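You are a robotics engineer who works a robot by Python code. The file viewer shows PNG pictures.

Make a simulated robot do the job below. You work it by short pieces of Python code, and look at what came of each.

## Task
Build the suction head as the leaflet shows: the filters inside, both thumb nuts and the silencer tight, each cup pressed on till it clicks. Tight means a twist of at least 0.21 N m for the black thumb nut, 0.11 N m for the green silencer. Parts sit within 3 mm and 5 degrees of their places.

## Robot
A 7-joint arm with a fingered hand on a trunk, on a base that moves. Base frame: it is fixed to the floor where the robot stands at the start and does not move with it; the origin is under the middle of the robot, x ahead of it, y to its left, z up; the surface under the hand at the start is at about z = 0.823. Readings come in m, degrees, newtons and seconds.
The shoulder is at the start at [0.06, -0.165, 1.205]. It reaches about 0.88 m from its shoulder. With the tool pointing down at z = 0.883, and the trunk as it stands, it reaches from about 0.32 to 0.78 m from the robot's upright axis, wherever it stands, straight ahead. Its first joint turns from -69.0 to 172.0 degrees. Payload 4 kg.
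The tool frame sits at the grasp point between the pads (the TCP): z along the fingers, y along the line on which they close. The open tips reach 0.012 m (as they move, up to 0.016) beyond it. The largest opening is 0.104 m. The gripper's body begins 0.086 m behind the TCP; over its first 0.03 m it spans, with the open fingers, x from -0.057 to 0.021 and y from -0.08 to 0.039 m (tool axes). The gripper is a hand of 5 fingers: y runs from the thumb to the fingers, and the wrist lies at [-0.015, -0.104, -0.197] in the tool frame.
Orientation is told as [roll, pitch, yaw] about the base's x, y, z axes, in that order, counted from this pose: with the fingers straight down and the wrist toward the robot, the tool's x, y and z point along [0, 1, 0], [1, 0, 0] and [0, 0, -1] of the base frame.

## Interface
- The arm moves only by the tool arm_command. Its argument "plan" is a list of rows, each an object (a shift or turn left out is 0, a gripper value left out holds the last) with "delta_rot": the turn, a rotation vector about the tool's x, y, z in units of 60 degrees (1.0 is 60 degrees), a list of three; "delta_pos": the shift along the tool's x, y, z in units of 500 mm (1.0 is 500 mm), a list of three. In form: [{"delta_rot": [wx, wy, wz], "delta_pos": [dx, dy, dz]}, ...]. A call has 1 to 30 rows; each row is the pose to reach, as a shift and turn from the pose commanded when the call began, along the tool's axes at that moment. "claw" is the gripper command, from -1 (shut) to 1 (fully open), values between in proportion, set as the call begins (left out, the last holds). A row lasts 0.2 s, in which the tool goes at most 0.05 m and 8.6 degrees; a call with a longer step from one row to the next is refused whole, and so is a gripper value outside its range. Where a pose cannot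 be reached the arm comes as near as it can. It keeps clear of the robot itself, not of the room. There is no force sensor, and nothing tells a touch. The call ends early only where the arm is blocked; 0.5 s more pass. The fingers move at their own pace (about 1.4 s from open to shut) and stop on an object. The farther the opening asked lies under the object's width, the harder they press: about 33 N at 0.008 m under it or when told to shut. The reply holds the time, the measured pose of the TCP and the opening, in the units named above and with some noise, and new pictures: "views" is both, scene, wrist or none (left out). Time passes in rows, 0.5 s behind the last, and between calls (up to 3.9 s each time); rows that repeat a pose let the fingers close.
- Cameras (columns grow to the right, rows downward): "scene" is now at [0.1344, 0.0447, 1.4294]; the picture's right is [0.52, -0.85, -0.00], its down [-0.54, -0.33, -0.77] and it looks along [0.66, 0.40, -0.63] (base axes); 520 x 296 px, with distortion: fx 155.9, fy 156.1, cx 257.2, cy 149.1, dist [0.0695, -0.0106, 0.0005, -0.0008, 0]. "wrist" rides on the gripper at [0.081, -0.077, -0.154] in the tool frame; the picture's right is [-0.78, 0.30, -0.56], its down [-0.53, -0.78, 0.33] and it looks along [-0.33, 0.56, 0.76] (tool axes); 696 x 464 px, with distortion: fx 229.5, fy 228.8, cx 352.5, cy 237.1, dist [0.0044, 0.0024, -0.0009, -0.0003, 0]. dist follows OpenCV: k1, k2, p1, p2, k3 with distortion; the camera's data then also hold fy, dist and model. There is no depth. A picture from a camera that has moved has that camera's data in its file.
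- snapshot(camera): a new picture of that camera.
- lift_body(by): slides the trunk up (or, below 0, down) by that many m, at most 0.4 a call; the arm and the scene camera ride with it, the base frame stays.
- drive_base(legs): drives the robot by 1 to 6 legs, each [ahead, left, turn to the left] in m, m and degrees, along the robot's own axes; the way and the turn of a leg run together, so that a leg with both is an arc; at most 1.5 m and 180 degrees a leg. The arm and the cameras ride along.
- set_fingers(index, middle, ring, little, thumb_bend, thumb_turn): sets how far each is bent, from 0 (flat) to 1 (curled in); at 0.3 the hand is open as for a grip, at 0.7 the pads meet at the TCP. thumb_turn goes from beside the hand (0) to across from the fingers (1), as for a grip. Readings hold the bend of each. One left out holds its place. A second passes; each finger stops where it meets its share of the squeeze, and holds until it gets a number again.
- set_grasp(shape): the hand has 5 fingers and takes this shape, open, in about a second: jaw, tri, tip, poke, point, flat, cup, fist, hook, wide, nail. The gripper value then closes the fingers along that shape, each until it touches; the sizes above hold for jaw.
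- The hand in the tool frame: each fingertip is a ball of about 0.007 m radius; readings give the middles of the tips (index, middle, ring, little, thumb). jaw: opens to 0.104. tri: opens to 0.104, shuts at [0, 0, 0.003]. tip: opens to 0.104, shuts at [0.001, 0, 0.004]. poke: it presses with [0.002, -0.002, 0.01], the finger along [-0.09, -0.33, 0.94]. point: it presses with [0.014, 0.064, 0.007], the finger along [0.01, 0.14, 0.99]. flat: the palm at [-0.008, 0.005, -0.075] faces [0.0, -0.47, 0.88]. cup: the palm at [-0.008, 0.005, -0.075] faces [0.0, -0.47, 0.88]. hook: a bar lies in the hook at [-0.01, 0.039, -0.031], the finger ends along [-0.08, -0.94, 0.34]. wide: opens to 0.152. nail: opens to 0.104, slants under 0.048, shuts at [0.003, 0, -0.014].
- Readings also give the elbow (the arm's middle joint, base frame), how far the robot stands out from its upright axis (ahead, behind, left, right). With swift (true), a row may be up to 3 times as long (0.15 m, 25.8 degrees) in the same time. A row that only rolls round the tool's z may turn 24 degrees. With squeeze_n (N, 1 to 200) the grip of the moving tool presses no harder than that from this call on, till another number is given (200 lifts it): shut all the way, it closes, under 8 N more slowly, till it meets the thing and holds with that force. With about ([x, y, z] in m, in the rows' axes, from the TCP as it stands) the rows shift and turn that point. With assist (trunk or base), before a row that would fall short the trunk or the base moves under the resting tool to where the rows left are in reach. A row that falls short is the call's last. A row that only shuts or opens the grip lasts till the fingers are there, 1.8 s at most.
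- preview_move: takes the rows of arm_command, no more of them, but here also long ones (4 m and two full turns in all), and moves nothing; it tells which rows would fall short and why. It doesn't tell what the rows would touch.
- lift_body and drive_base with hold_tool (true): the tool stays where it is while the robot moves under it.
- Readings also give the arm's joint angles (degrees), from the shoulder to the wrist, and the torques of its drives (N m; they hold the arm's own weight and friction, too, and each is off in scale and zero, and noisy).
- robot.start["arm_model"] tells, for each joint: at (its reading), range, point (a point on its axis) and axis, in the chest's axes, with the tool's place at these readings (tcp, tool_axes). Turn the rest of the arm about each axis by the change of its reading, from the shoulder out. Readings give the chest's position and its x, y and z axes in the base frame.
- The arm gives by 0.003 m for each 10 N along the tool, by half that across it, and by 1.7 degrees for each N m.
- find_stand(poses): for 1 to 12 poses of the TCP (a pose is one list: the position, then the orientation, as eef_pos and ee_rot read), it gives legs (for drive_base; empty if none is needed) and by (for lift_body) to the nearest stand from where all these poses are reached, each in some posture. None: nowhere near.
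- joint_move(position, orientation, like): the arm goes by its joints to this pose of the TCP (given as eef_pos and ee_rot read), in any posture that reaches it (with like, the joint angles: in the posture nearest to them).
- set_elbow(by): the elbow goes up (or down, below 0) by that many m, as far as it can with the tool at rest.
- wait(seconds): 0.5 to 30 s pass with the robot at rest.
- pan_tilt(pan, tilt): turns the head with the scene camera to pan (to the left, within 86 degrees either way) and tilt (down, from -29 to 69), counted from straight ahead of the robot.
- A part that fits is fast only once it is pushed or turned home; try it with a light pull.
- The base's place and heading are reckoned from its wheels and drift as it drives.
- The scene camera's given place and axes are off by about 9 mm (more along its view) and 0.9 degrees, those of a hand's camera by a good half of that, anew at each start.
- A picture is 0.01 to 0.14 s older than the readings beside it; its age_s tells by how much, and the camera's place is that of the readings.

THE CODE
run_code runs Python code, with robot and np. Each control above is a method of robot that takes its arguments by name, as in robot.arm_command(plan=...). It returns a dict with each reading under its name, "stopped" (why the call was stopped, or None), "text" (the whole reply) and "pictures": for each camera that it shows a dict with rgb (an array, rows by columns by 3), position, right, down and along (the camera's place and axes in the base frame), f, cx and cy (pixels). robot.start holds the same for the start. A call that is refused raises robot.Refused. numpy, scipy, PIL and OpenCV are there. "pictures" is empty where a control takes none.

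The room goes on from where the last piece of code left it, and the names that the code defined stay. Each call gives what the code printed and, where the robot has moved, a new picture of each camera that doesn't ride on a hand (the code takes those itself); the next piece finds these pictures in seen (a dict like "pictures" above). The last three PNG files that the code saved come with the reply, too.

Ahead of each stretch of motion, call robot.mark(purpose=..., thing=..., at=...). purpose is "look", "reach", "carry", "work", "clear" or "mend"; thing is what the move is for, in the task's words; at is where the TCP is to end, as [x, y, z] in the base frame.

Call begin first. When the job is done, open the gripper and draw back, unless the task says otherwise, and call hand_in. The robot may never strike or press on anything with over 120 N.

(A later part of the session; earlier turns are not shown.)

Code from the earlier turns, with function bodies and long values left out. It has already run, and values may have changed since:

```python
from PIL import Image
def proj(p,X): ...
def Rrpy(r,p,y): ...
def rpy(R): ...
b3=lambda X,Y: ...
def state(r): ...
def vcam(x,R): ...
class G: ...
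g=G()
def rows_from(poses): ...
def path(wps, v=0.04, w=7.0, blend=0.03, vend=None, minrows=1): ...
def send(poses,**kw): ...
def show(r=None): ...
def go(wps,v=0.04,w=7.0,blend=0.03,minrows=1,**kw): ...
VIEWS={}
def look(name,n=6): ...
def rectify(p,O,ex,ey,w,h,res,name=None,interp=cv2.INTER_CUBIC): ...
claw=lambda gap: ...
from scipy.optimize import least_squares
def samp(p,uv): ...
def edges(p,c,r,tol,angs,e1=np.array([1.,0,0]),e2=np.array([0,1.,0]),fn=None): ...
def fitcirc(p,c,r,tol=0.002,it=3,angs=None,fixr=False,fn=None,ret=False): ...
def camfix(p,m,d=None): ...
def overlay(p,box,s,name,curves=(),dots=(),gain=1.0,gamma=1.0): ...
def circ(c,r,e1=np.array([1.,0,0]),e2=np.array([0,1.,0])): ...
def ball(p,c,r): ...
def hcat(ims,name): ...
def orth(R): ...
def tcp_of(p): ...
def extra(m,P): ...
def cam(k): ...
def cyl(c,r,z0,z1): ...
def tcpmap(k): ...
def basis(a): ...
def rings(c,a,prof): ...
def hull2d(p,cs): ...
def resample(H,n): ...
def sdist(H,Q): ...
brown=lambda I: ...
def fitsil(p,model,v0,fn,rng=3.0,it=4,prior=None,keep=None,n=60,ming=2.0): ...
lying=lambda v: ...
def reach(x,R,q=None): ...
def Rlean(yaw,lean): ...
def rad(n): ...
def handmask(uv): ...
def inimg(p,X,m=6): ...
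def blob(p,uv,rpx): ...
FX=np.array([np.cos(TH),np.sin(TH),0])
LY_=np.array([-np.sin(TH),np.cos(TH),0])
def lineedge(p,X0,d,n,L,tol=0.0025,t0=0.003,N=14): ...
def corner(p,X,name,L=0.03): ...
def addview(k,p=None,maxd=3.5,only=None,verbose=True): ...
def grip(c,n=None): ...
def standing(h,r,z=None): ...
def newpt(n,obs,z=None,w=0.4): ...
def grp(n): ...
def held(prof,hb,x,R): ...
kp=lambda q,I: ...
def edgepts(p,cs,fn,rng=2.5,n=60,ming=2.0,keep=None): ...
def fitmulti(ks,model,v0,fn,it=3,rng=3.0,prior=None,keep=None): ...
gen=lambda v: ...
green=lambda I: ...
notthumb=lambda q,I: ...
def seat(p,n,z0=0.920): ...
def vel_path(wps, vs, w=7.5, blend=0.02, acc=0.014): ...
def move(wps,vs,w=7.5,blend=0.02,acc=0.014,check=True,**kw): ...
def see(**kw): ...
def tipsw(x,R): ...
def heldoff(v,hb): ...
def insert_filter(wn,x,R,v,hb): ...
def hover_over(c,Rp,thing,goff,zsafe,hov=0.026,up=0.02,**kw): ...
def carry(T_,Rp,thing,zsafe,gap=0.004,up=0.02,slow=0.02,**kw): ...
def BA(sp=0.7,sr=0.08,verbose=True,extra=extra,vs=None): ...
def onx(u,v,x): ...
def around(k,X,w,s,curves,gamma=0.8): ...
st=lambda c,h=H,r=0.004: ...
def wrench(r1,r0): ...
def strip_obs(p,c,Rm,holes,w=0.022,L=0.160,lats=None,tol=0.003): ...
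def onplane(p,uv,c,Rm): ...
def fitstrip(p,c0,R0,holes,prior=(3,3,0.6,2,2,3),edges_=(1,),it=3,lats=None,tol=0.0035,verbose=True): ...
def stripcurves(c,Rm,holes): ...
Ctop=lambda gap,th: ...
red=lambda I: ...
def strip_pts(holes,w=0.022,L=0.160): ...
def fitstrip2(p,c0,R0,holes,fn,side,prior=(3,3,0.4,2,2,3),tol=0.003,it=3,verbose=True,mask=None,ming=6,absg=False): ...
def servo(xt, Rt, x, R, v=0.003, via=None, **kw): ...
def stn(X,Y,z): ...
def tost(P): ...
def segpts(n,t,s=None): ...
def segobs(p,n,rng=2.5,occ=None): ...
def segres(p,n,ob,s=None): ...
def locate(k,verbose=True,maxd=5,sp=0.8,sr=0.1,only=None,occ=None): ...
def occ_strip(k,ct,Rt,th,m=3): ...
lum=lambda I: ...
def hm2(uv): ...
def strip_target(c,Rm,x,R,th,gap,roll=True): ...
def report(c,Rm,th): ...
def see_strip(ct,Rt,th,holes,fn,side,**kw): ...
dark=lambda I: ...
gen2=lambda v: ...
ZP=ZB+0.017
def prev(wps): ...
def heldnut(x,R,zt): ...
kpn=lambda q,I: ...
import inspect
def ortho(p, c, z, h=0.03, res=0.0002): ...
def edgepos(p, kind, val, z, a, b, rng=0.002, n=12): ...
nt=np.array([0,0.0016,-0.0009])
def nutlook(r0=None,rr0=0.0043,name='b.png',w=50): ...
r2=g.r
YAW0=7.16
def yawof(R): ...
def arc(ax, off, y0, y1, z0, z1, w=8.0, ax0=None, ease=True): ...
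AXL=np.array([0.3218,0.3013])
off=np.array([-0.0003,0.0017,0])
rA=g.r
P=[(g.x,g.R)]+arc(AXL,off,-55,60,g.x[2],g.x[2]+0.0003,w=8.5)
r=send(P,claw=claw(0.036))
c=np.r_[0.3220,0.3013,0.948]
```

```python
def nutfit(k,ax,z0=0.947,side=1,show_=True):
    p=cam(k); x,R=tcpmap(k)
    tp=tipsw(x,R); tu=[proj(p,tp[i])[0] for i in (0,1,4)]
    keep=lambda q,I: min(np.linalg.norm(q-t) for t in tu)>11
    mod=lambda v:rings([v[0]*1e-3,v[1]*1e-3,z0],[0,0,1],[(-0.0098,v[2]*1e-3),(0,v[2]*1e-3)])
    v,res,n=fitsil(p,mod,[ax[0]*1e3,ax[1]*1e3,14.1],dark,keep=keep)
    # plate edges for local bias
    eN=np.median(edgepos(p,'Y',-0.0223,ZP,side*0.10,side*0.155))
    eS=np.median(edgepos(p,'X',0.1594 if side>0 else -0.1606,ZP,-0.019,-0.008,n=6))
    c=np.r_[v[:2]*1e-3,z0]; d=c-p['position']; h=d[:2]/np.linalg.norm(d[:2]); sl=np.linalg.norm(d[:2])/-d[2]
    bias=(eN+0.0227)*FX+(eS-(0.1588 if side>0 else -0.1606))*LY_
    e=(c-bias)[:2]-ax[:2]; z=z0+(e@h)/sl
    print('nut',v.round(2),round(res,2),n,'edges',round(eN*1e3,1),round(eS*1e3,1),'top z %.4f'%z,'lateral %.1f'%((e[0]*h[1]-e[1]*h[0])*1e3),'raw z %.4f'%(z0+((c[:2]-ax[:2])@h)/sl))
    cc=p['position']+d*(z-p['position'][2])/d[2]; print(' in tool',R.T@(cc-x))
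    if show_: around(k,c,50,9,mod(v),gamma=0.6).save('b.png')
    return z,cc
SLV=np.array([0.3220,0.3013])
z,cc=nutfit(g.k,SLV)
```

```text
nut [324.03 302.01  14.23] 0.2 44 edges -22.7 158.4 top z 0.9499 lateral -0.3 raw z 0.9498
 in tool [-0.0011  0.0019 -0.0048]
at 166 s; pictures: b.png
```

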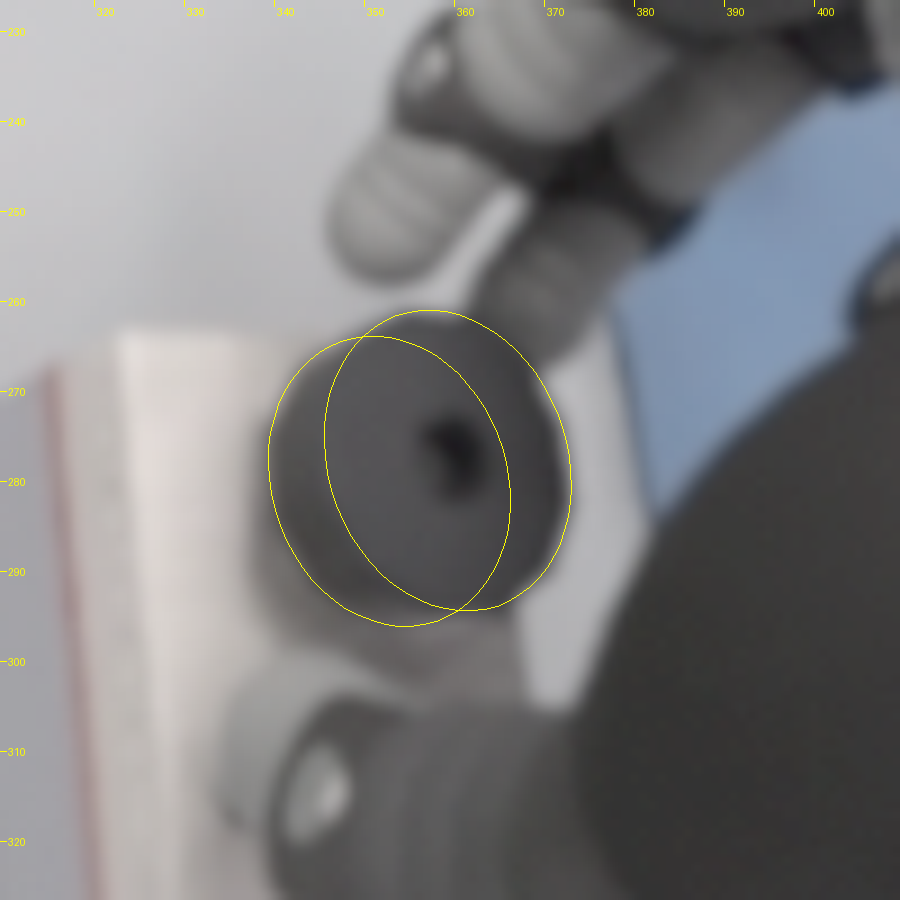

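```python
def holeim(k,c=(358,278),w=9,s=20):
    a=VIEWS[k]['rgb'][c[1]-w:c[1]+w,c[0]-w:c[0]+w].astype(float).mean(2); lo,hi=a.min(),np.percentile(a,70)*1.15
    return Image.fromarray(np.clip((a-0*lo)/(hi-0*lo)*255,0,255).astype(np.uint8)).resize((2*w*s,2*w*s),Image.BICUBIC).convert('RGB')
hcat([holeim(k) for k in ('W63','W64','W65','W66','W67')],'b.png')
```

```text
at 166 s; pictures: b.png
```

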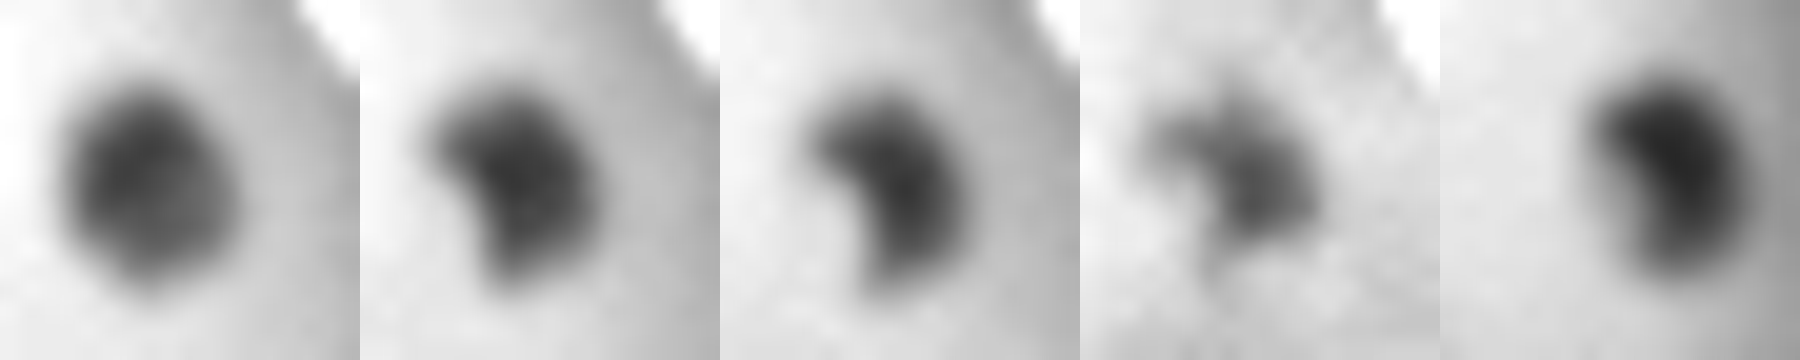

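```python
def readings(n=6):
    rs=[robot.snapshot(camera='scene') for i in range(n)]
    r=dict(rs[-1])
    for k in ('joint torques','joint angles','eef_pos','ee_rot'): r[k]=np.mean([q[k] for q in rs],0)
    return r
def turn(ax,off,y1,z0,z1,sq,ax0=None,thing='black thumb nut',w=8.0):
    y0=yawof(g.R); a0=np.array(ax if ax0 is None else ax0)
    x0=np.r_[a0[:2]-(g.R@np.r_[off[:2],0])[:2],z0]
    P=[(x0,g.R),(x0,g.R),(x0,g.R)]+arc(ax,off,y0,y1,z0,z1,ax0=a0,w=w)
    t=robot.preview_move(plan=rows_from(P))['text']; assert t.startswith('every row is in reach'),t
    robot.mark(purpose='work',thing=thing,at=P[-1][0].round(4).tolist())
    r=send(P,claw=-1,squeeze_n=sq); show(r); print('  tips',r['fingertips'][0],r['fingertips'][1],r['fingertips'][4]); return r
def back(ax,off,y1,z1,gap=0.036,thing='black thumb nut',w=8.5):
    y0=yawof(g.R)
    P=[(g.x,g.R)]+arc(ax,off,y0,y1,g.x[2],z1,w=w,ax0=g.x+g.R@np.r_[off[:2],0])
    t=robot.preview_move(plan=rows_from(P))['text']; assert t.startswith('every row is in reach'),t
    robot.mark(purpose='work',thing=thing,at=P[-1][0].round(4).tolist())
    r=send(P,claw=claw(gap)); show(r); return r
AXL0=AXL+[0.0010,0.0]
r=turn(AXL,off,-55,0.9478,0.9460,15,ax0=AXL0)
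rB=readings(); print(rB['joint torques'].round(2),rB['eef_pos'],rB['ee_rot'])
p,x,R=see(); z,cc=nutfit(g.k,SLV)
```

```text
t 170.5 pos [0.3217 0.3048 0.9459] rot [0.5, -0.5, -47.7] err mm [ 0.8  2.  -0.1] gap 0.0229 q [102.5, 0.7, -110.9, 108.9, -97.0, 101.9, -18.5] tq [14.37, 1.37, 5.35, 0.33, 1.35, 0.4, -0.23] chest z 1.2031
  tips [0.0087, 0.0185, 0.0023] [-0.0092, 0.0197, 0.0041] [0.0006, -0.0171, 0.0024]
Traceback (most recent call last):
  File "code97", line 21, in <module>
    rB=readings(); print(rB['joint torques'].round(2),rB['eef_pos'],rB['ee_rot'])
  File "code97", line 4, in readings
    for k in ('joint torques','joint angles','eef_pos','ee_rot'): r[k]=np.mean([q[k] for q in rs],0)
                                                                                ~^^^
KeyError: 'joint torques'
at 170 s; pictures: scene
```

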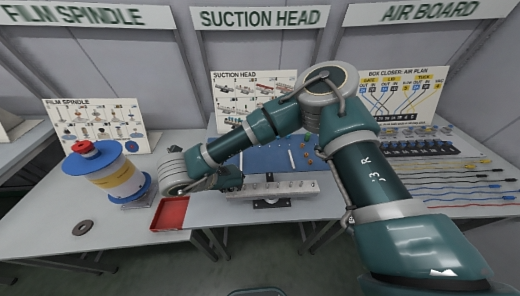

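```python
print(robot.snapshot(camera='scene').keys())
rB=g.r; print(wrench(rB,rA))
p,x,R=see(); z,cc=nutfit(g.k,SLV)
hcat([around('W66',c,60,6,[],gamma=0.6),around(g.k,c,60,6,[],gamma=0.6)],'a.png')
```

```text
dict_keys(['stopped', 'text', 'taken', 'pictures'])
[ 2.88  4.34 -0.34 -0.32 -0.07 -0.28]
W68 n 11 {'tabF': -0.1, 'matN': -0.1, 'matL': 0.5, 'matR': -0.1, 'tableN': -0.3} sd [0.34 0.32 0.34] TCP [0.3222 0.3036 0.946 ] vs cmd [1.4 0.8 0. ] rot [-0.01 -0.57  0.1 ]
nut [323.03 300.24  14.28] 0.1 28 edges -22.8 159.1 top z 0.9486 lateral -1.2 raw z 0.9483
 in tool [-0.0007  0.0021 -0.0026]
at 170 s; pictures: b.png, a.png
```

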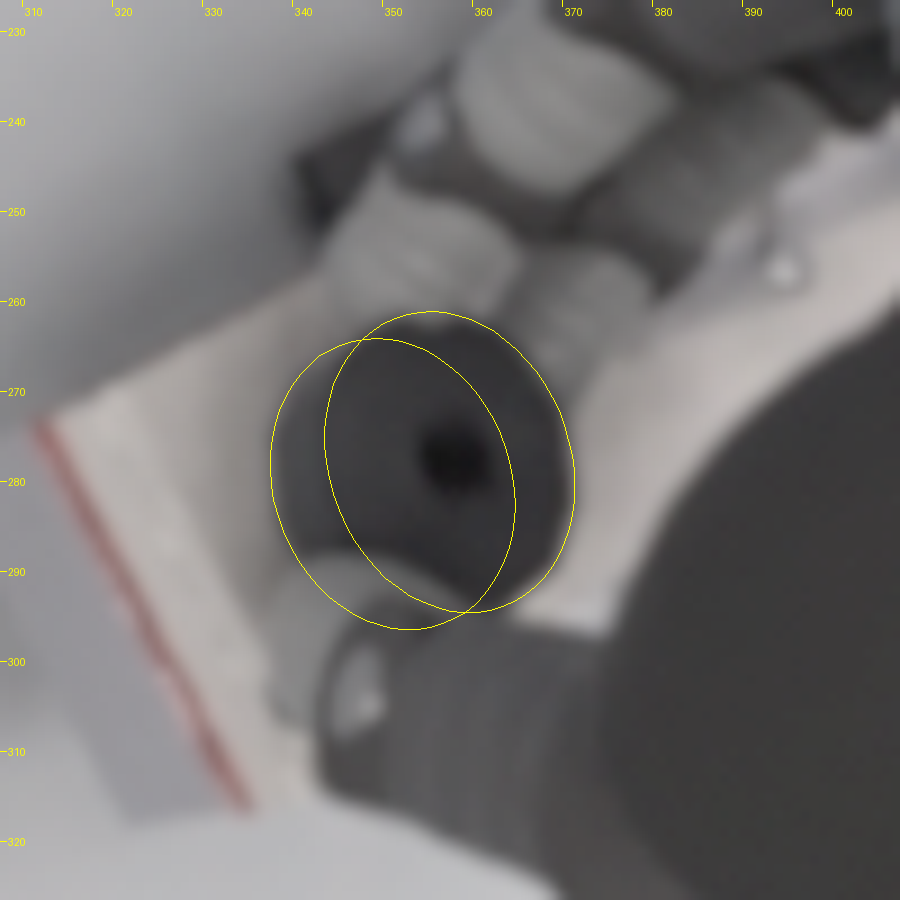

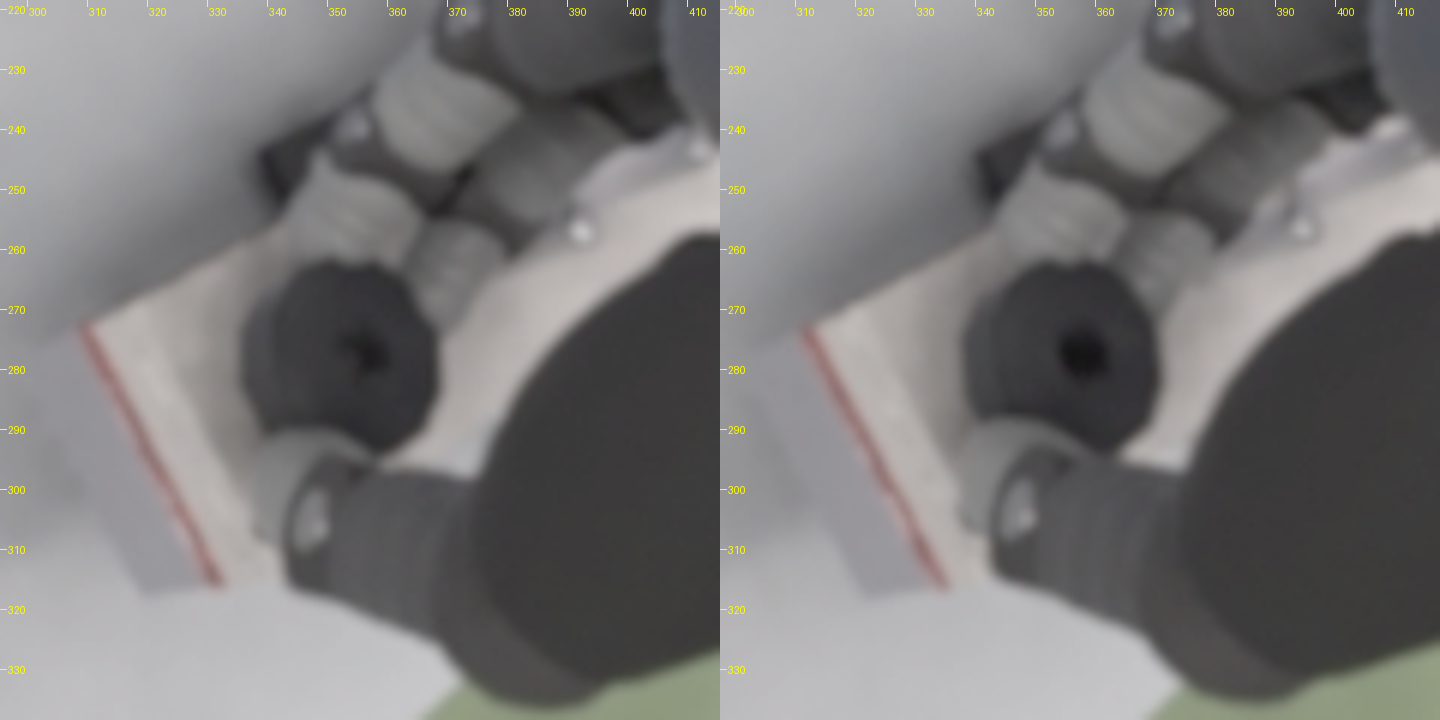

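```python
AXL=np.array([0.3226,0.3016]); off=np.array([-0.0003,0.0018,0])
r=back(AXL,off,60,0.9470)
p,x,R=see(); z,cc=nutfit(g.k,SLV)
hcat([holeim(k) for k in ('W65','W67','W68',g.k)],'a.png')
```

```text
t 175.2 pos [0.3227 0.3005 0.9445] rot [-0.2, 0.0, 67.2] err mm [ 1.1  0.4 -2.5] gap 0.0375 q [115.1, 26.1, -129.4, 124.7, -125.0, 27.8, -119.5] tq [16.0, 1.1, 6.36, -1.5, -0.01, -0.49, 0.1] chest z 1.205
W69 n 0 {'baseN': 0.3, 'baseL': -0.1, 'tabF': -0.3, 'matN': 0.0, 'tableN': -0.2, 'bodyNb': -0.1} sd [0.39 0.51 0.64] TCP [0.3217 0.2996 0.9462] vs cmd [ 0.1 -0.5 -0.8] rot [-0.12 -0.08  0.02]
nut [324.23 301.25  14.38] 0.13 45 edges -22.7 158.0 top z 0.9499 lateral 0.1 raw z 0.9497
 in tool [-0.0001  0.001  -0.0037]
at 175 s; pictures: scene, b.png, a.png
```

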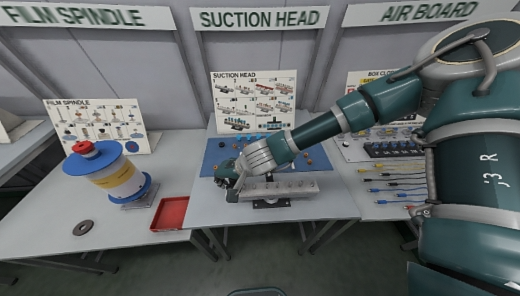

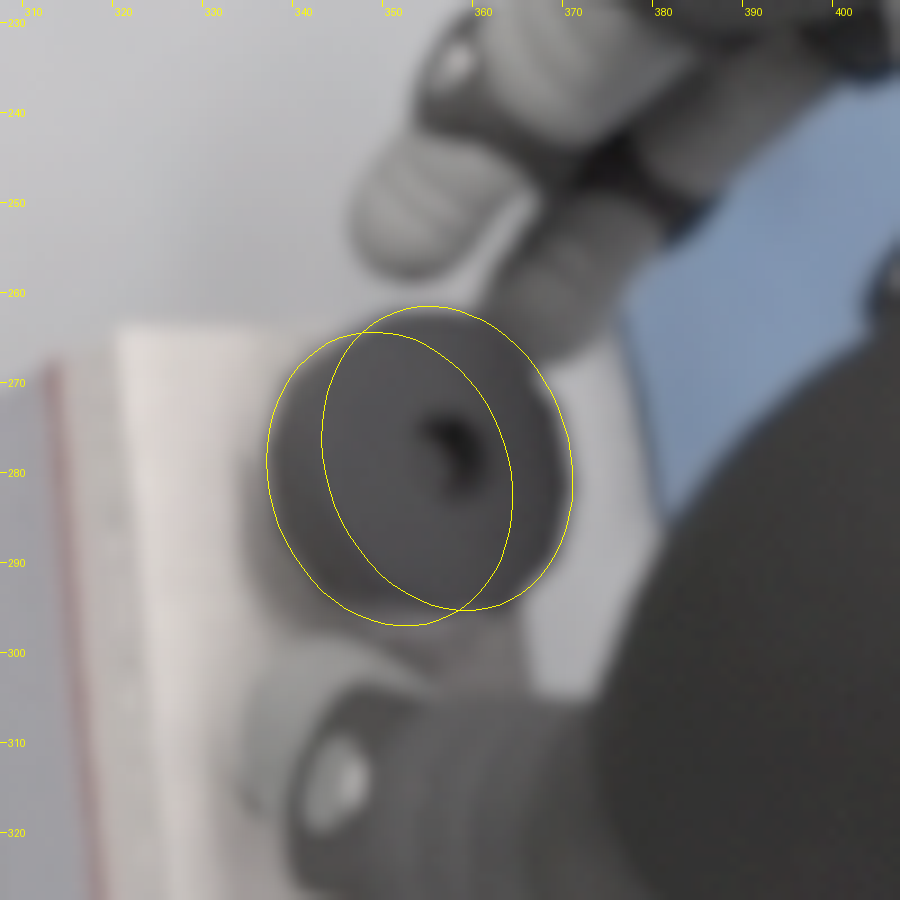

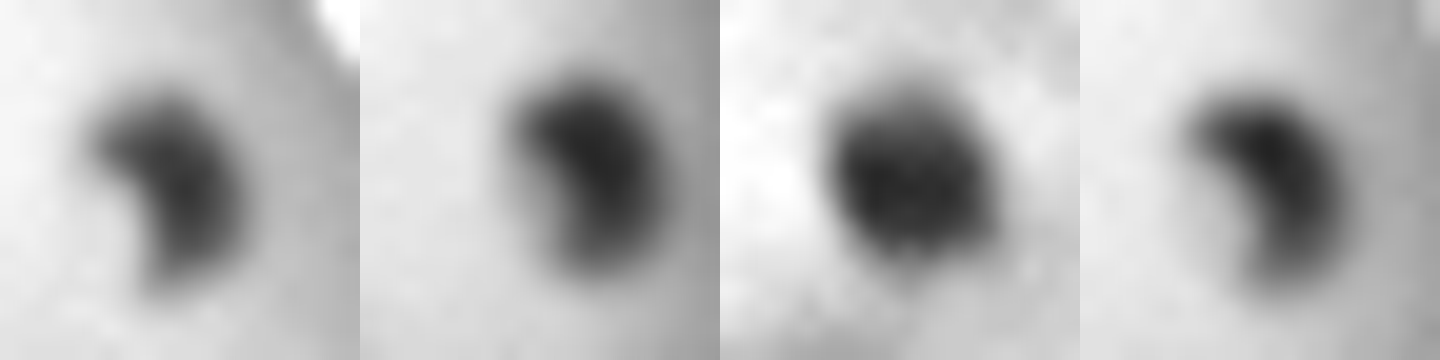

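```python
def turn(ax,off,y1,z0,z1,sq,ax0=None,thing='black thumb nut',w=8.0,press=0.0):
    y0=yawof(g.R); a0=np.array(ax if ax0 is None else ax0)
    x0=np.r_[a0[:2]-(g.R@np.r_[off[:2],0])[:2],z0]
    A=arc(ax,off,y0,y1,z0,z1,ax0=a0,w=w)
    A=[(a-[0,0,press*min(1,(i+1)/2)],b) for i,(a,b) in enumerate(A)]
    P=[(x0,g.R),(x0,g.R),(x0,g.R)]+A
    t=robot.preview_move(plan=rows_from(P))['text']; assert t.startswith('every row is in reach'),t
    robot.mark(purpose='work',thing=thing,at=P[-1][0].round(4).tolist())
    r=send(P,claw=-1,squeeze_n=sq); show(r); print('  tips',r['fingertips'][0],r['fingertips'][1],r['fingertips'][4]); return r
r=turn(AXL,off,-50,0.9490,0.9482,15,press=0.002)
rC=r; print(wrench(rC,rA))
p,x,R=see(); z,cc=nutfit(g.k,SLV)
```

```text
t 179.3 pos [0.3204 0.302  0.9465] rot [0.1, -0.5, -42.9] err mm [-1.1 -1.   0.3] gap 0.0229 q [100.8, 1.9, -109.8, 110.6, -100.9, 102.9, -22.4] tq [14.37, 0.74, 5.41, -0.06, 0.78, 0.21, -0.04] chest z 1.2048
  tips [0.0087, 0.0185, 0.0036] [-0.0092, 0.0173, 0.0045] [-0.0005, -0.0179, 0.0009]
[ 2.19  1.96  1.46 -0.05  0.4  -0.25]
W70 n 12 {'tabF': -0.1, 'matN': -0.1, 'matL': 0.4, 'matR': -0.1, 'tableN': -0.3} sd [0.45 0.31 0.42] TCP [0.3218 0.3029 0.9469] vs cmd [ 0.3 -0.1  0.7] rot [-0.28 -0.32  0.39]
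nut [323.27 300.52  14.32] 0.14 29 edges -21.3 157.6 top z 0.9467 lateral 0.3 raw z 0.9481
 in tool [-0.0009  0.0029  0.0003]
at 179 s; pictures: scene, b.png
```

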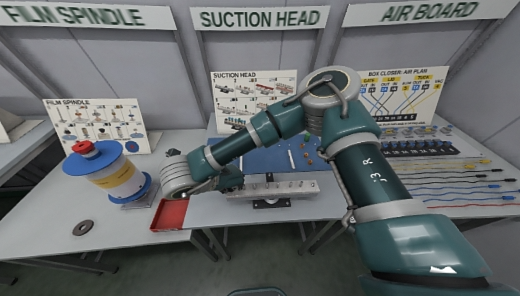

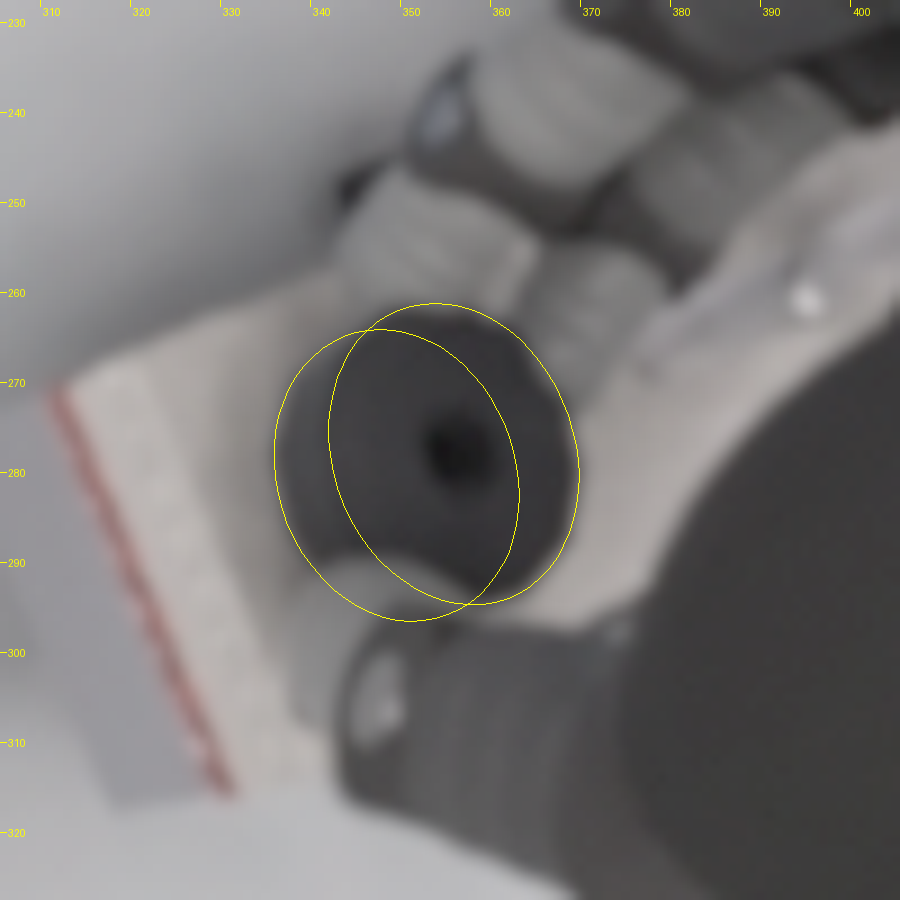

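```python
r=back(AXL,off,60,0.9475)
p,x,R=see(); z,cc=nutfit(g.k,SLV)
hcat([holeim(k) for k in ('W65','W67','W69',g.k)],'a.png')
```

```text
t 183.8 pos [0.321  0.3001 0.9482] rot [-0.1, 0.2, 67.3] err mm [-0.6  0.   0.7] gap 0.0354 q [114.7, 26.4, -128.7, 124.8, -124.4, 28.5, -120.4] tq [15.57, 0.74, 5.89, -1.65, -0.12, -0.4, 0.06] chest z 1.2063
W71 n 0 {'baseN': 0.1, 'baseL': 0.9, 'tabF': 0.2, 'tabR': -0.4, 'matN': 0.3, 'tableN': -0.5, 'bodyNb': 0.0} sd [0.44 0.52 0.51] TCP [0.321 0.3   0.947] vs cmd [-0.6 -0.1 -0.5] rot [-0.3  -0.11  0.25]
nut [323.45 301.78  14.18] 0.15 48 edges -22.9 158.6 top z 0.9493 lateral -0.0 raw z 0.9490
 in tool [-0.0003  0.0014 -0.0023]
at 184 s; pictures: scene, b.png, a.png
```

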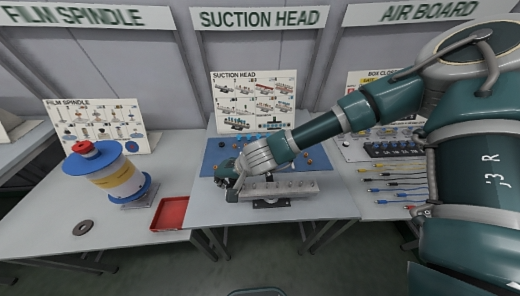

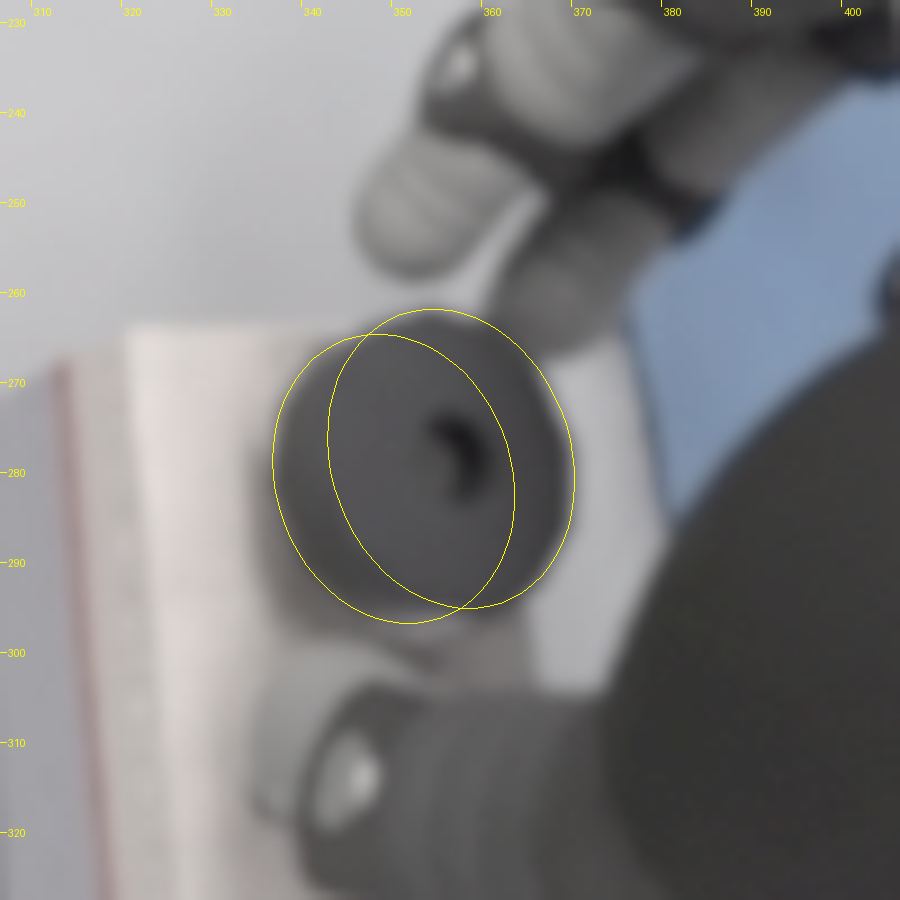

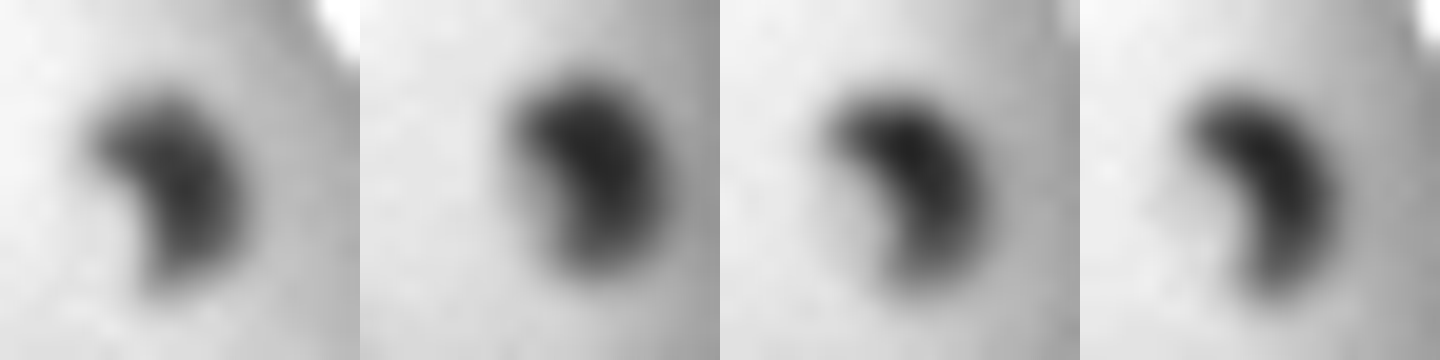

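```python
HK=['W67','W69','W71']; RE=[rA,rB,rC]
def cycle(z0,y1=-50,y0=64,sq=15,zb=None):
    r=turn(AXL,off,y1,z0,z0-0.0005,sq,press=0.0007); print('  wrench',wrench(r,RE[2])); RE.append(r)
    r=back(AXL,off,y0,z0-0.0005 if zb is None else zb)
    p,x,R=see(verbose=False); z,cc=nutfit(g.k,SLV); HK.append(g.k); return z
z=cycle(0.9478); z=cycle(0.9473)
hcat([holeim(k,s=14) for k in HK[-6:]],'a.png')
```

```text
t 188.9 pos [0.3216 0.3043 0.9473] rot [0.2, -0.3, -43.1] err mm [0.1 1.3 0.7] gap 0.0197 q [100.4, 2.2, -109.5, 110.7, -101.3, 103.1, -22.2] tq [14.37, 0.95, 5.17, 0.48, 1.35, 0.58, -0.11] chest z 1.2048
  tips [0.0094, 0.0173, 0.0034] [-0.0077, 0.0193, 0.0041] [0.0013, -0.017, 0.0025]
  wrench [ 1.84  1.71 -1.47  0.05 -0.08  0.07]
t 194.0 pos [0.3198 0.2997 0.9465] rot [-0.1, 0.0, 71.0] err mm [-1.9 -0.3 -0.8] gap 0.0369 q [114.9, 26.6, -129.4, 123.8, -120.5, 25.5, -127.4] tq [15.89, 0.55, 6.07, -1.95, -0.08, -0.52, 0.11] chest z 1.2065
nut [323.49 301.1   14.17] 0.15 47 edges -22.6 158.0 top z 0.9488 lateral 0.0 raw z 0.9487
 in tool [-0.0011  0.0021 -0.0018]
t 199.3 pos [0.3215 0.3036 0.9459] rot [0.1, -0.2, -43.1] err mm [ 0.   0.6 -0.2] gap 0.0225 q [100.6, 2.0, -109.6, 110.5, -100.9, 103.0, -22.2] tq [13.84, 0.72, 5.06, -0.83, 0.71, 0.19, -0.01] chest z 1.2041
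  tips [0.009, 0.0179, 0.0039] [-0.0087, 0.0186, 0.0034] [0.0004, -0.0167, 0.0033]
  wrench [-2.05 -2.16  2.11  0.47 -0.24  0.33]
t 203.9 pos [0.3203 0.3009 0.9474] rot [0.0, -0.1, 71.2] err mm [-1.4  0.9  0.6] gap 0.0377 q [115.2, 26.4, -129.7, 123.4, -119.3, 24.7, -128.5] tq [15.61, 1.02, 5.71, -1.42, -0.13, -0.63, 0.07] chest z 1.2069
nut [322.54 300.65  14.16] 0.15 48 edges -23.1 157.7 top z 0.9482 lateral -0.1 raw z 0.9473
 in tool [-0.0001  0.0007 -0.0013]
at 204 s; pictures: scene, b.png, a.png
```

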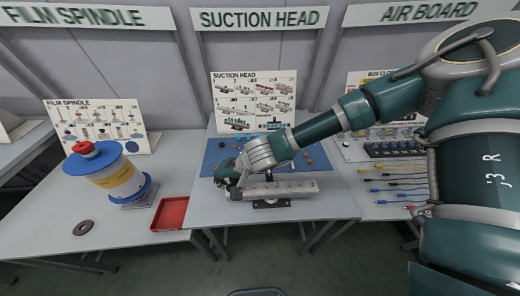

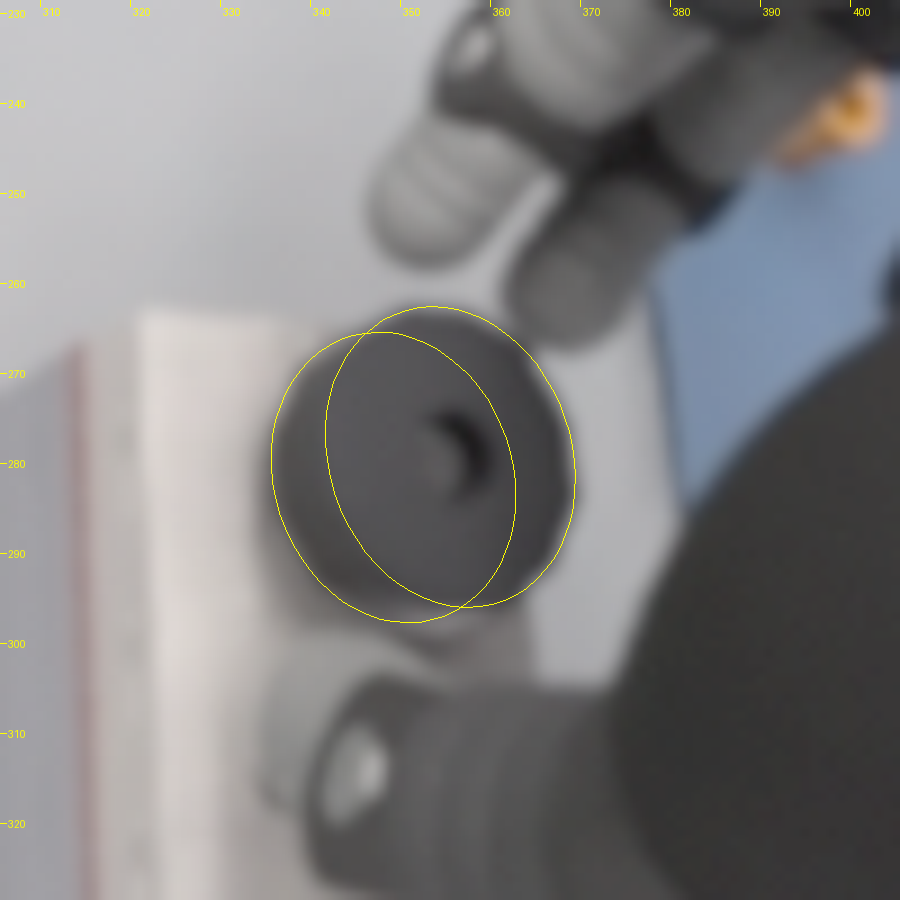

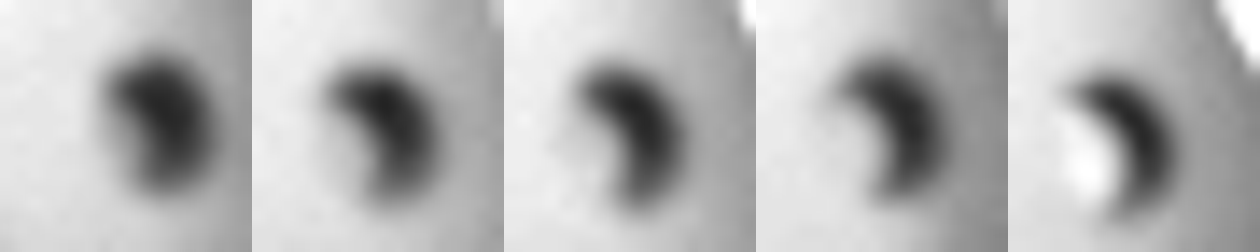

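```python
def polyphase(k,ax,z0=0.947,N=12,verbose=True):
    p=cam(k); x,R=tcpmap(k)
    tu=[proj(p,x+R@np.array(t))[0] for t in ([0.009,0.025,0.003],[-0.009,0.025,0.004],[0,-0.025,0.0025])]
    keep=lambda q,I: min(np.linalg.norm(q-t) for t in tu)>10.5
    mod=lambda v:rings([v[0]*1e-3,v[1]*1e-3,z0],[0,0,1],[(-0.0098,v[2]*1e-3),(0,v[2]*1e-3)])
    v,res,n=fitsil(p,mod,[ax[0]*1e3,ax[1]*1e3,14.1],dark,keep=keep)
    # edge points
    P,Nn=resample(hull2d(p,mod(v)),140); t=np.linspace(-2,2,25)
    I=samp(p,(P[:,None,:]+t[None,:,None]*Nn[:,None,:]).reshape(-1,2)).reshape(len(P),25,3); Gd=-np.gradient(dark(I),axis=1)/(t[1]-t[0]); Q=[]
    for i in range(len(P)):
        j=np.argmax(Gd[i])
        if j in(0,24) or Gd[i,j]<4: continue
        a,b,c=Gd[i,j-1:j+2]; q=P[i]+(t[j]+0.5*(a-c)/(a-2*b+c-1e-9)*(t[1]-t[0]))*Nn[i]
        if keep(q,None): Q.append(q)
    Q=np.array(Q); out=[]
    for ph in np.arange(0,360/N,1.5):
        an=np.radians(ph+np.arange(N+1)*360/N)
        def m2(u): return [np.c_[u[0]*1e-3+u[2]*1e-3*np.cos(an),u[1]*1e-3+u[2]*1e-3*np.sin(an),np.full(N+1,z0-h)] for h in (0,0.0098)]
        s=least_squares(lambda u:sdist(hull2d(p,m2(u)),Q),v+[0,0,0.3],loss='cauchy',f_scale=0.3); out.append((s.cost,ph))
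    out=np.array(out); zc=np.sum(-(out[:,0]-out[:,0].mean())*np.exp(1j*np.radians(out[:,1]*N)))
    ph=np.degrees(np.angle(zc))/N%(360/N)
    if verbose: print(k,'phase %.1f'%ph,'cost min/max',out[:,0].min().round(2),out[:,0].max().round(2))
    return ph
for k in HK: polyphase(k,SLV)
```

```text
W67 phase 21.9 cost min/max 3.64 4.62
W69 phase 25.5 cost min/max 2.76 4.55
W71 phase 7.2 cost min/max 3.47 4.66
W72 phase 18.1 cost min/max 2.85 4.05
W73 phase 24.0 cost min/max 2.57 4.29
at 204 s; pictures: none, as the robot has not moved
```

```python
PH=[24.0]
def cycle(z0,y1=-50,y0=64,sq=15,ax=None,sv=None,side=1,ref=None):
    ax=AXL if ax is None else ax; sv=SLV if sv is None else sv
    ya=yawof(g.R)
    r=turn(ax,off,y1,z0,z0-0.0005,sq,press=0.0007); print('  wrench',wrench(r,RE[2] if ref is None else ref)); RE.append(r)
    r=back(ax,off,y0,z0-0.0005)
    p,x,R=see(verbose=False); z,cc=nutfit(g.k,sv,z0=round(z0,3),side=side); HK.append(g.k)
    ph=polyphase(g.k,sv,z0=round(z0,3),verbose=False); lag=(ph-PH[-1]+(ya-y1)+15)%30-15; PH.append(ph); print('  phase %.1f lag %.1f'%(ph,lag))
    return z,lag
zl=0.9482
for z0 in (0.9468,0.9463,0.9458):
    z,lag=cycle(z0)
    if abs(lag)>4 or z>zl-0.0001: break
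    zl=z
hcat([holeim(k,s=14) for k in HK[-6:]],'a.png')
```

```text
t 208.9 pos [0.3222 0.3044 0.9461] rot [-0.1, -0.3, -43.0] err mm [0.7 1.4 0.5] gap 0.023 q [100.3, 2.1, -109.6, 110.3, -101.2, 103.1, -22.7] tq [15.69, 1.23, 5.32, 0.22, 1.04, 0.64, -0.18] chest z 1.2068
  tips [0.0088, 0.0168, 0.0041] [-0.0094, 0.0187, 0.0027] [0.001, -0.0168, 0.0014]
  wrench [ 0.46  2.41 -3.52 -0.01 -0.05 -0.2 ]
t 213.7 pos [0.3208 0.2991 0.9467] rot [-0.2, 0.1, 71.2] err mm [-0.9 -0.9  0.4] gap 0.036 q [115.4, 26.4, -129.8, 123.6, -120.1, 24.9, -127.6] tq [15.1, 1.22, 5.58, -1.94, -0.02, -0.58, 0.05] chest z 1.2035
nut [322.7  300.66  14.16] 0.16 41 edges -22.8 157.9 top z 0.9480 lateral 0.0 raw z 0.9475
 in tool [-0.      0.0014 -0.002 ]
  phase 28.9 lag -1.1
t 219.0 pos [0.3215 0.3023 0.9457] rot [-0.1, -0.4, -43.1] err mm [ 0.  -0.7  0.6] gap 0.0229 q [100.3, 2.0, -109.7, 110.4, -101.1, 103.2, -22.2] tq [16.22, 0.34, 6.82, -0.02, 0.55, -0.02, -0.05] chest z 1.2051
  tips [0.0094, 0.0182, 0.004] [-0.009, 0.0177, 0.0042] [0.0003, -0.0182, 0.0016]
  wrench [ 0.23 -0.86 -4.69 -0.19  0.01 -0.24]
t 223.6 pos [0.3213 0.3007 0.9464] rot [-0.2, 0.2, 71.3] err mm [-0.4  0.7  0.6] gap 0.0352 q [115.3, 26.1, -130.0, 123.3, -119.8, 24.6, -128.0] tq [16.21, 0.25, 5.74, -2.18, 0.01, -0.55, 0.12] chest z 1.2056
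nut [322.74 300.74  14.21] 0.16 48 edges -23.1 157.7 top z 0.9475 lateral -0.1 raw z 0.9466
 in tool [ 0.0004  0.001  -0.0021]
  phase 3.7 lag -1.2
t 228.9 pos [0.3221 0.3035 0.9455] rot [-0.2, -0.2, -42.8] err mm [0.6 0.5 0.9] gap 0.0184 q [100.4, 2.1, -109.6, 110.4, -101.1, 103.1, -22.7] tq [16.11, 1.75, 4.78, 0.05, 0.71, 0.72, -0.06] chest z 1.2039
  tips [0.0096, 0.0175, 0.0041] [-0.0087, 0.0196, 0.0038] [-0.0001, -0.0162, 0.0031]
  wrench [-0.43  4.13 -2.91 -0.23  0.26 -0.37]
t 233.5 pos [0.3215 0.3    0.9455] rot [-0.1, 0.1, 71.4] err mm [-0.2  0.   0.2] gap 0.0349 q [115.4, 26.2, -129.8, 123.4, -119.2, 24.7, -128.5] tq [16.5, 0.62, 6.11, -2.07, 0.02, -0.53, 0.0] chest z 1.2031
nut [322.7  300.92  14.13] 0.1 42 edges -23.0 158.0 top z 0.9473 lateral -0.1 raw z 0.9466
 in tool [ 0.0002  0.0012 -0.0024]
  phase 13.7 lag 4.0
at 234 s; pictures: scene, b.png, a.png
```

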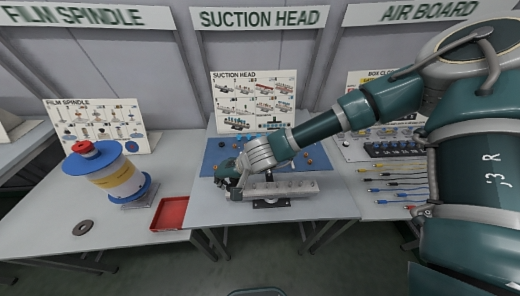

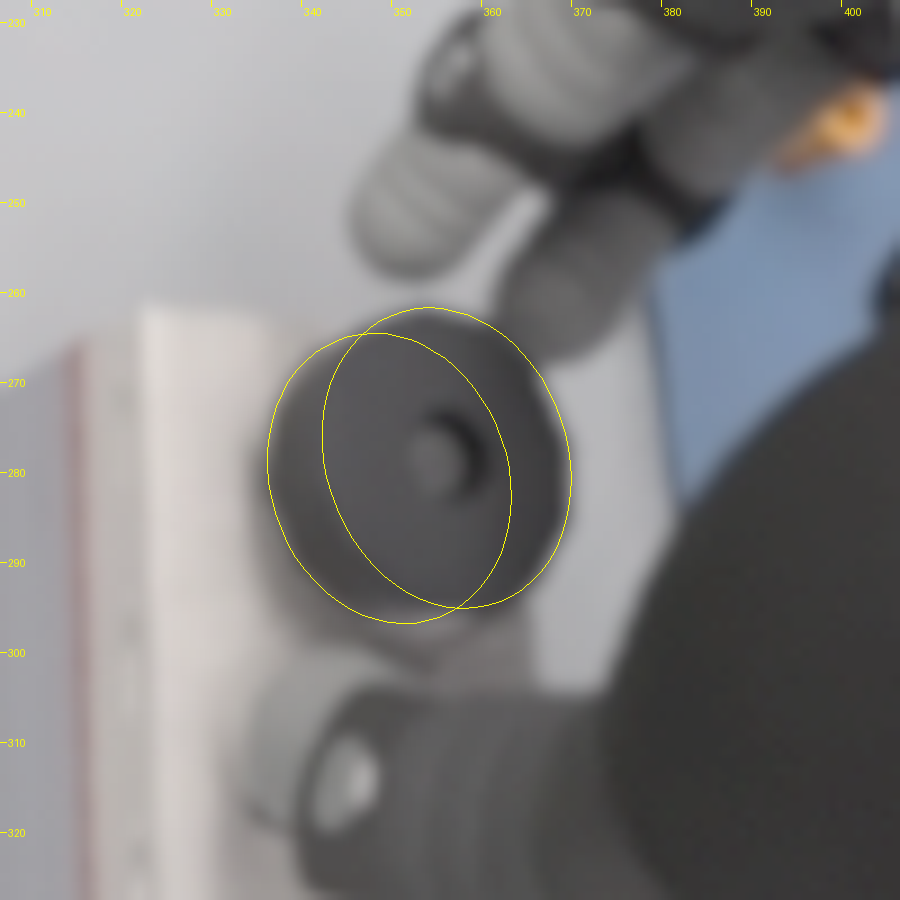

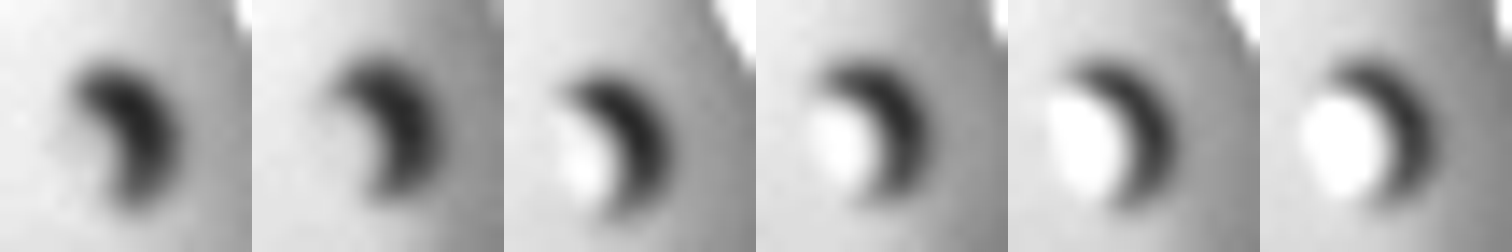

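```python
for z0 in (0.9454,0.9450,0.9446):
    z,lag=cycle(z0)
    if abs(lag)>5.5: break
hcat([holeim(k,s=14) for k in HK[-6:]],'a.png')
```

```text
t 238.4 pos [0.3213 0.3021 0.9448] rot [0.1, 0.0, -42.9] err mm [-0.2 -0.9  0.6] gap 0.0205 q [100.1, 2.2, -109.7, 110.5, -101.5, 102.9, -22.4] tq [15.7, 0.76, 6.36, -0.54, 0.51, 0.21, 0.01] chest z 1.2053
  tips [0.0095, 0.018, 0.0053] [-0.0093, 0.018, 0.0025] [-0.0001, -0.0177, 0.0032]
  wrench [-1.11 -1.15 -3.09  0.02 -0.14  0.03]
t 243.1 pos [0.3214 0.2992 0.9444] rot [-0.2, -0.1, 71.4] err mm [-0.3 -0.8 -0.5] gap 0.0366 q [115.0, 26.3, -130.2, 123.5, -121.1, 24.5, -127.2] tq [15.57, 0.64, 6.12, -1.82, -0.08, -0.49, 0.11] chest z 1.2074
nut [323.46 301.08  14.26] 0.18 43 edges -22.6 157.9 top z 0.9469 lateral -0.0 raw z 0.9466
 in tool [ 0.0002  0.0019 -0.0015]
  phase 24.9 lag 5.1
t 248.2 pos [0.3213 0.3033 0.944 ] rot [0.1, -0.1, -42.8] err mm [-0.2  0.3  0.2] gap 0.0205 q [100.3, 2.2, -109.5, 110.4, -101.2, 103.1, -22.6] tq [14.59, 1.8, 5.72, -0.5, 0.77, 0.68, -0.12] chest z 1.2036
  tips [0.0099, 0.0184, 0.0042] [-0.0086, 0.0199, 0.0042] [0.0011, -0.0172, 0.0027]
  wrench [-1.42  1.39 -1.81 -0.2  -0.52  0.13]
t 252.9 pos [0.3206 0.3007 0.9442] rot [0.0, 0.0, 71.4] err mm [-1.1  0.7 -0.3] gap 0.0362 q [115.4, 26.2, -130.2, 123.5, -120.2, 24.4, -127.8] tq [16.37, 1.36, 5.84, -2.07, -0.01, -0.62, 0.04] chest z 1.2047
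nut [323.   300.98  14.22] 0.16 44 edges -22.9 158.0 top z 0.9466 lateral -0.0 raw z 0.9460
 in tool [-0.0003  0.0015 -0.0019]
  phase 29.9 lag -0.9
t 258.2 pos [0.3206 0.3032 0.9436] rot [-0.1, -0.3, -42.9] err mm [-0.9  0.2  0.2] gap 0.0218 q [100.1, 2.2, -109.6, 110.5, -101.4, 103.1, -22.7] tq [15.36, 1.15, 5.97, -1.44, 0.12, 0.45, 0.03] chest z 1.2035
  tips [0.0094, 0.0189, 0.0039] [-0.0094, 0.0185, 0.0038] [0.0005, -0.0176, 0.0029]
  wrench [-3.83 -2.32 -1.09  0.36 -0.29  0.24]
t 262.8 pos [0.3206 0.2997 0.9456] rot [-0.2, 0.1, 71.4] err mm [-1.1 -0.3  1.5] gap 0.0358 q [115.3, 26.1, -129.9, 123.4, -120.1, 24.7, -127.8] tq [15.74, -0.04, 5.89, -1.72, -0.03, -0.6, 0.06] chest z 1.2041
nut [322.79 300.7   14.22] 0.17 42 edges -22.9 157.7 top z 0.9463 lateral -0.1 raw z 0.9456
 in tool [-0.0008  0.0007 -0.0016]
  phase 4.5 lag -1.5
at 263 s; pictures: scene, b.png, a.png
```

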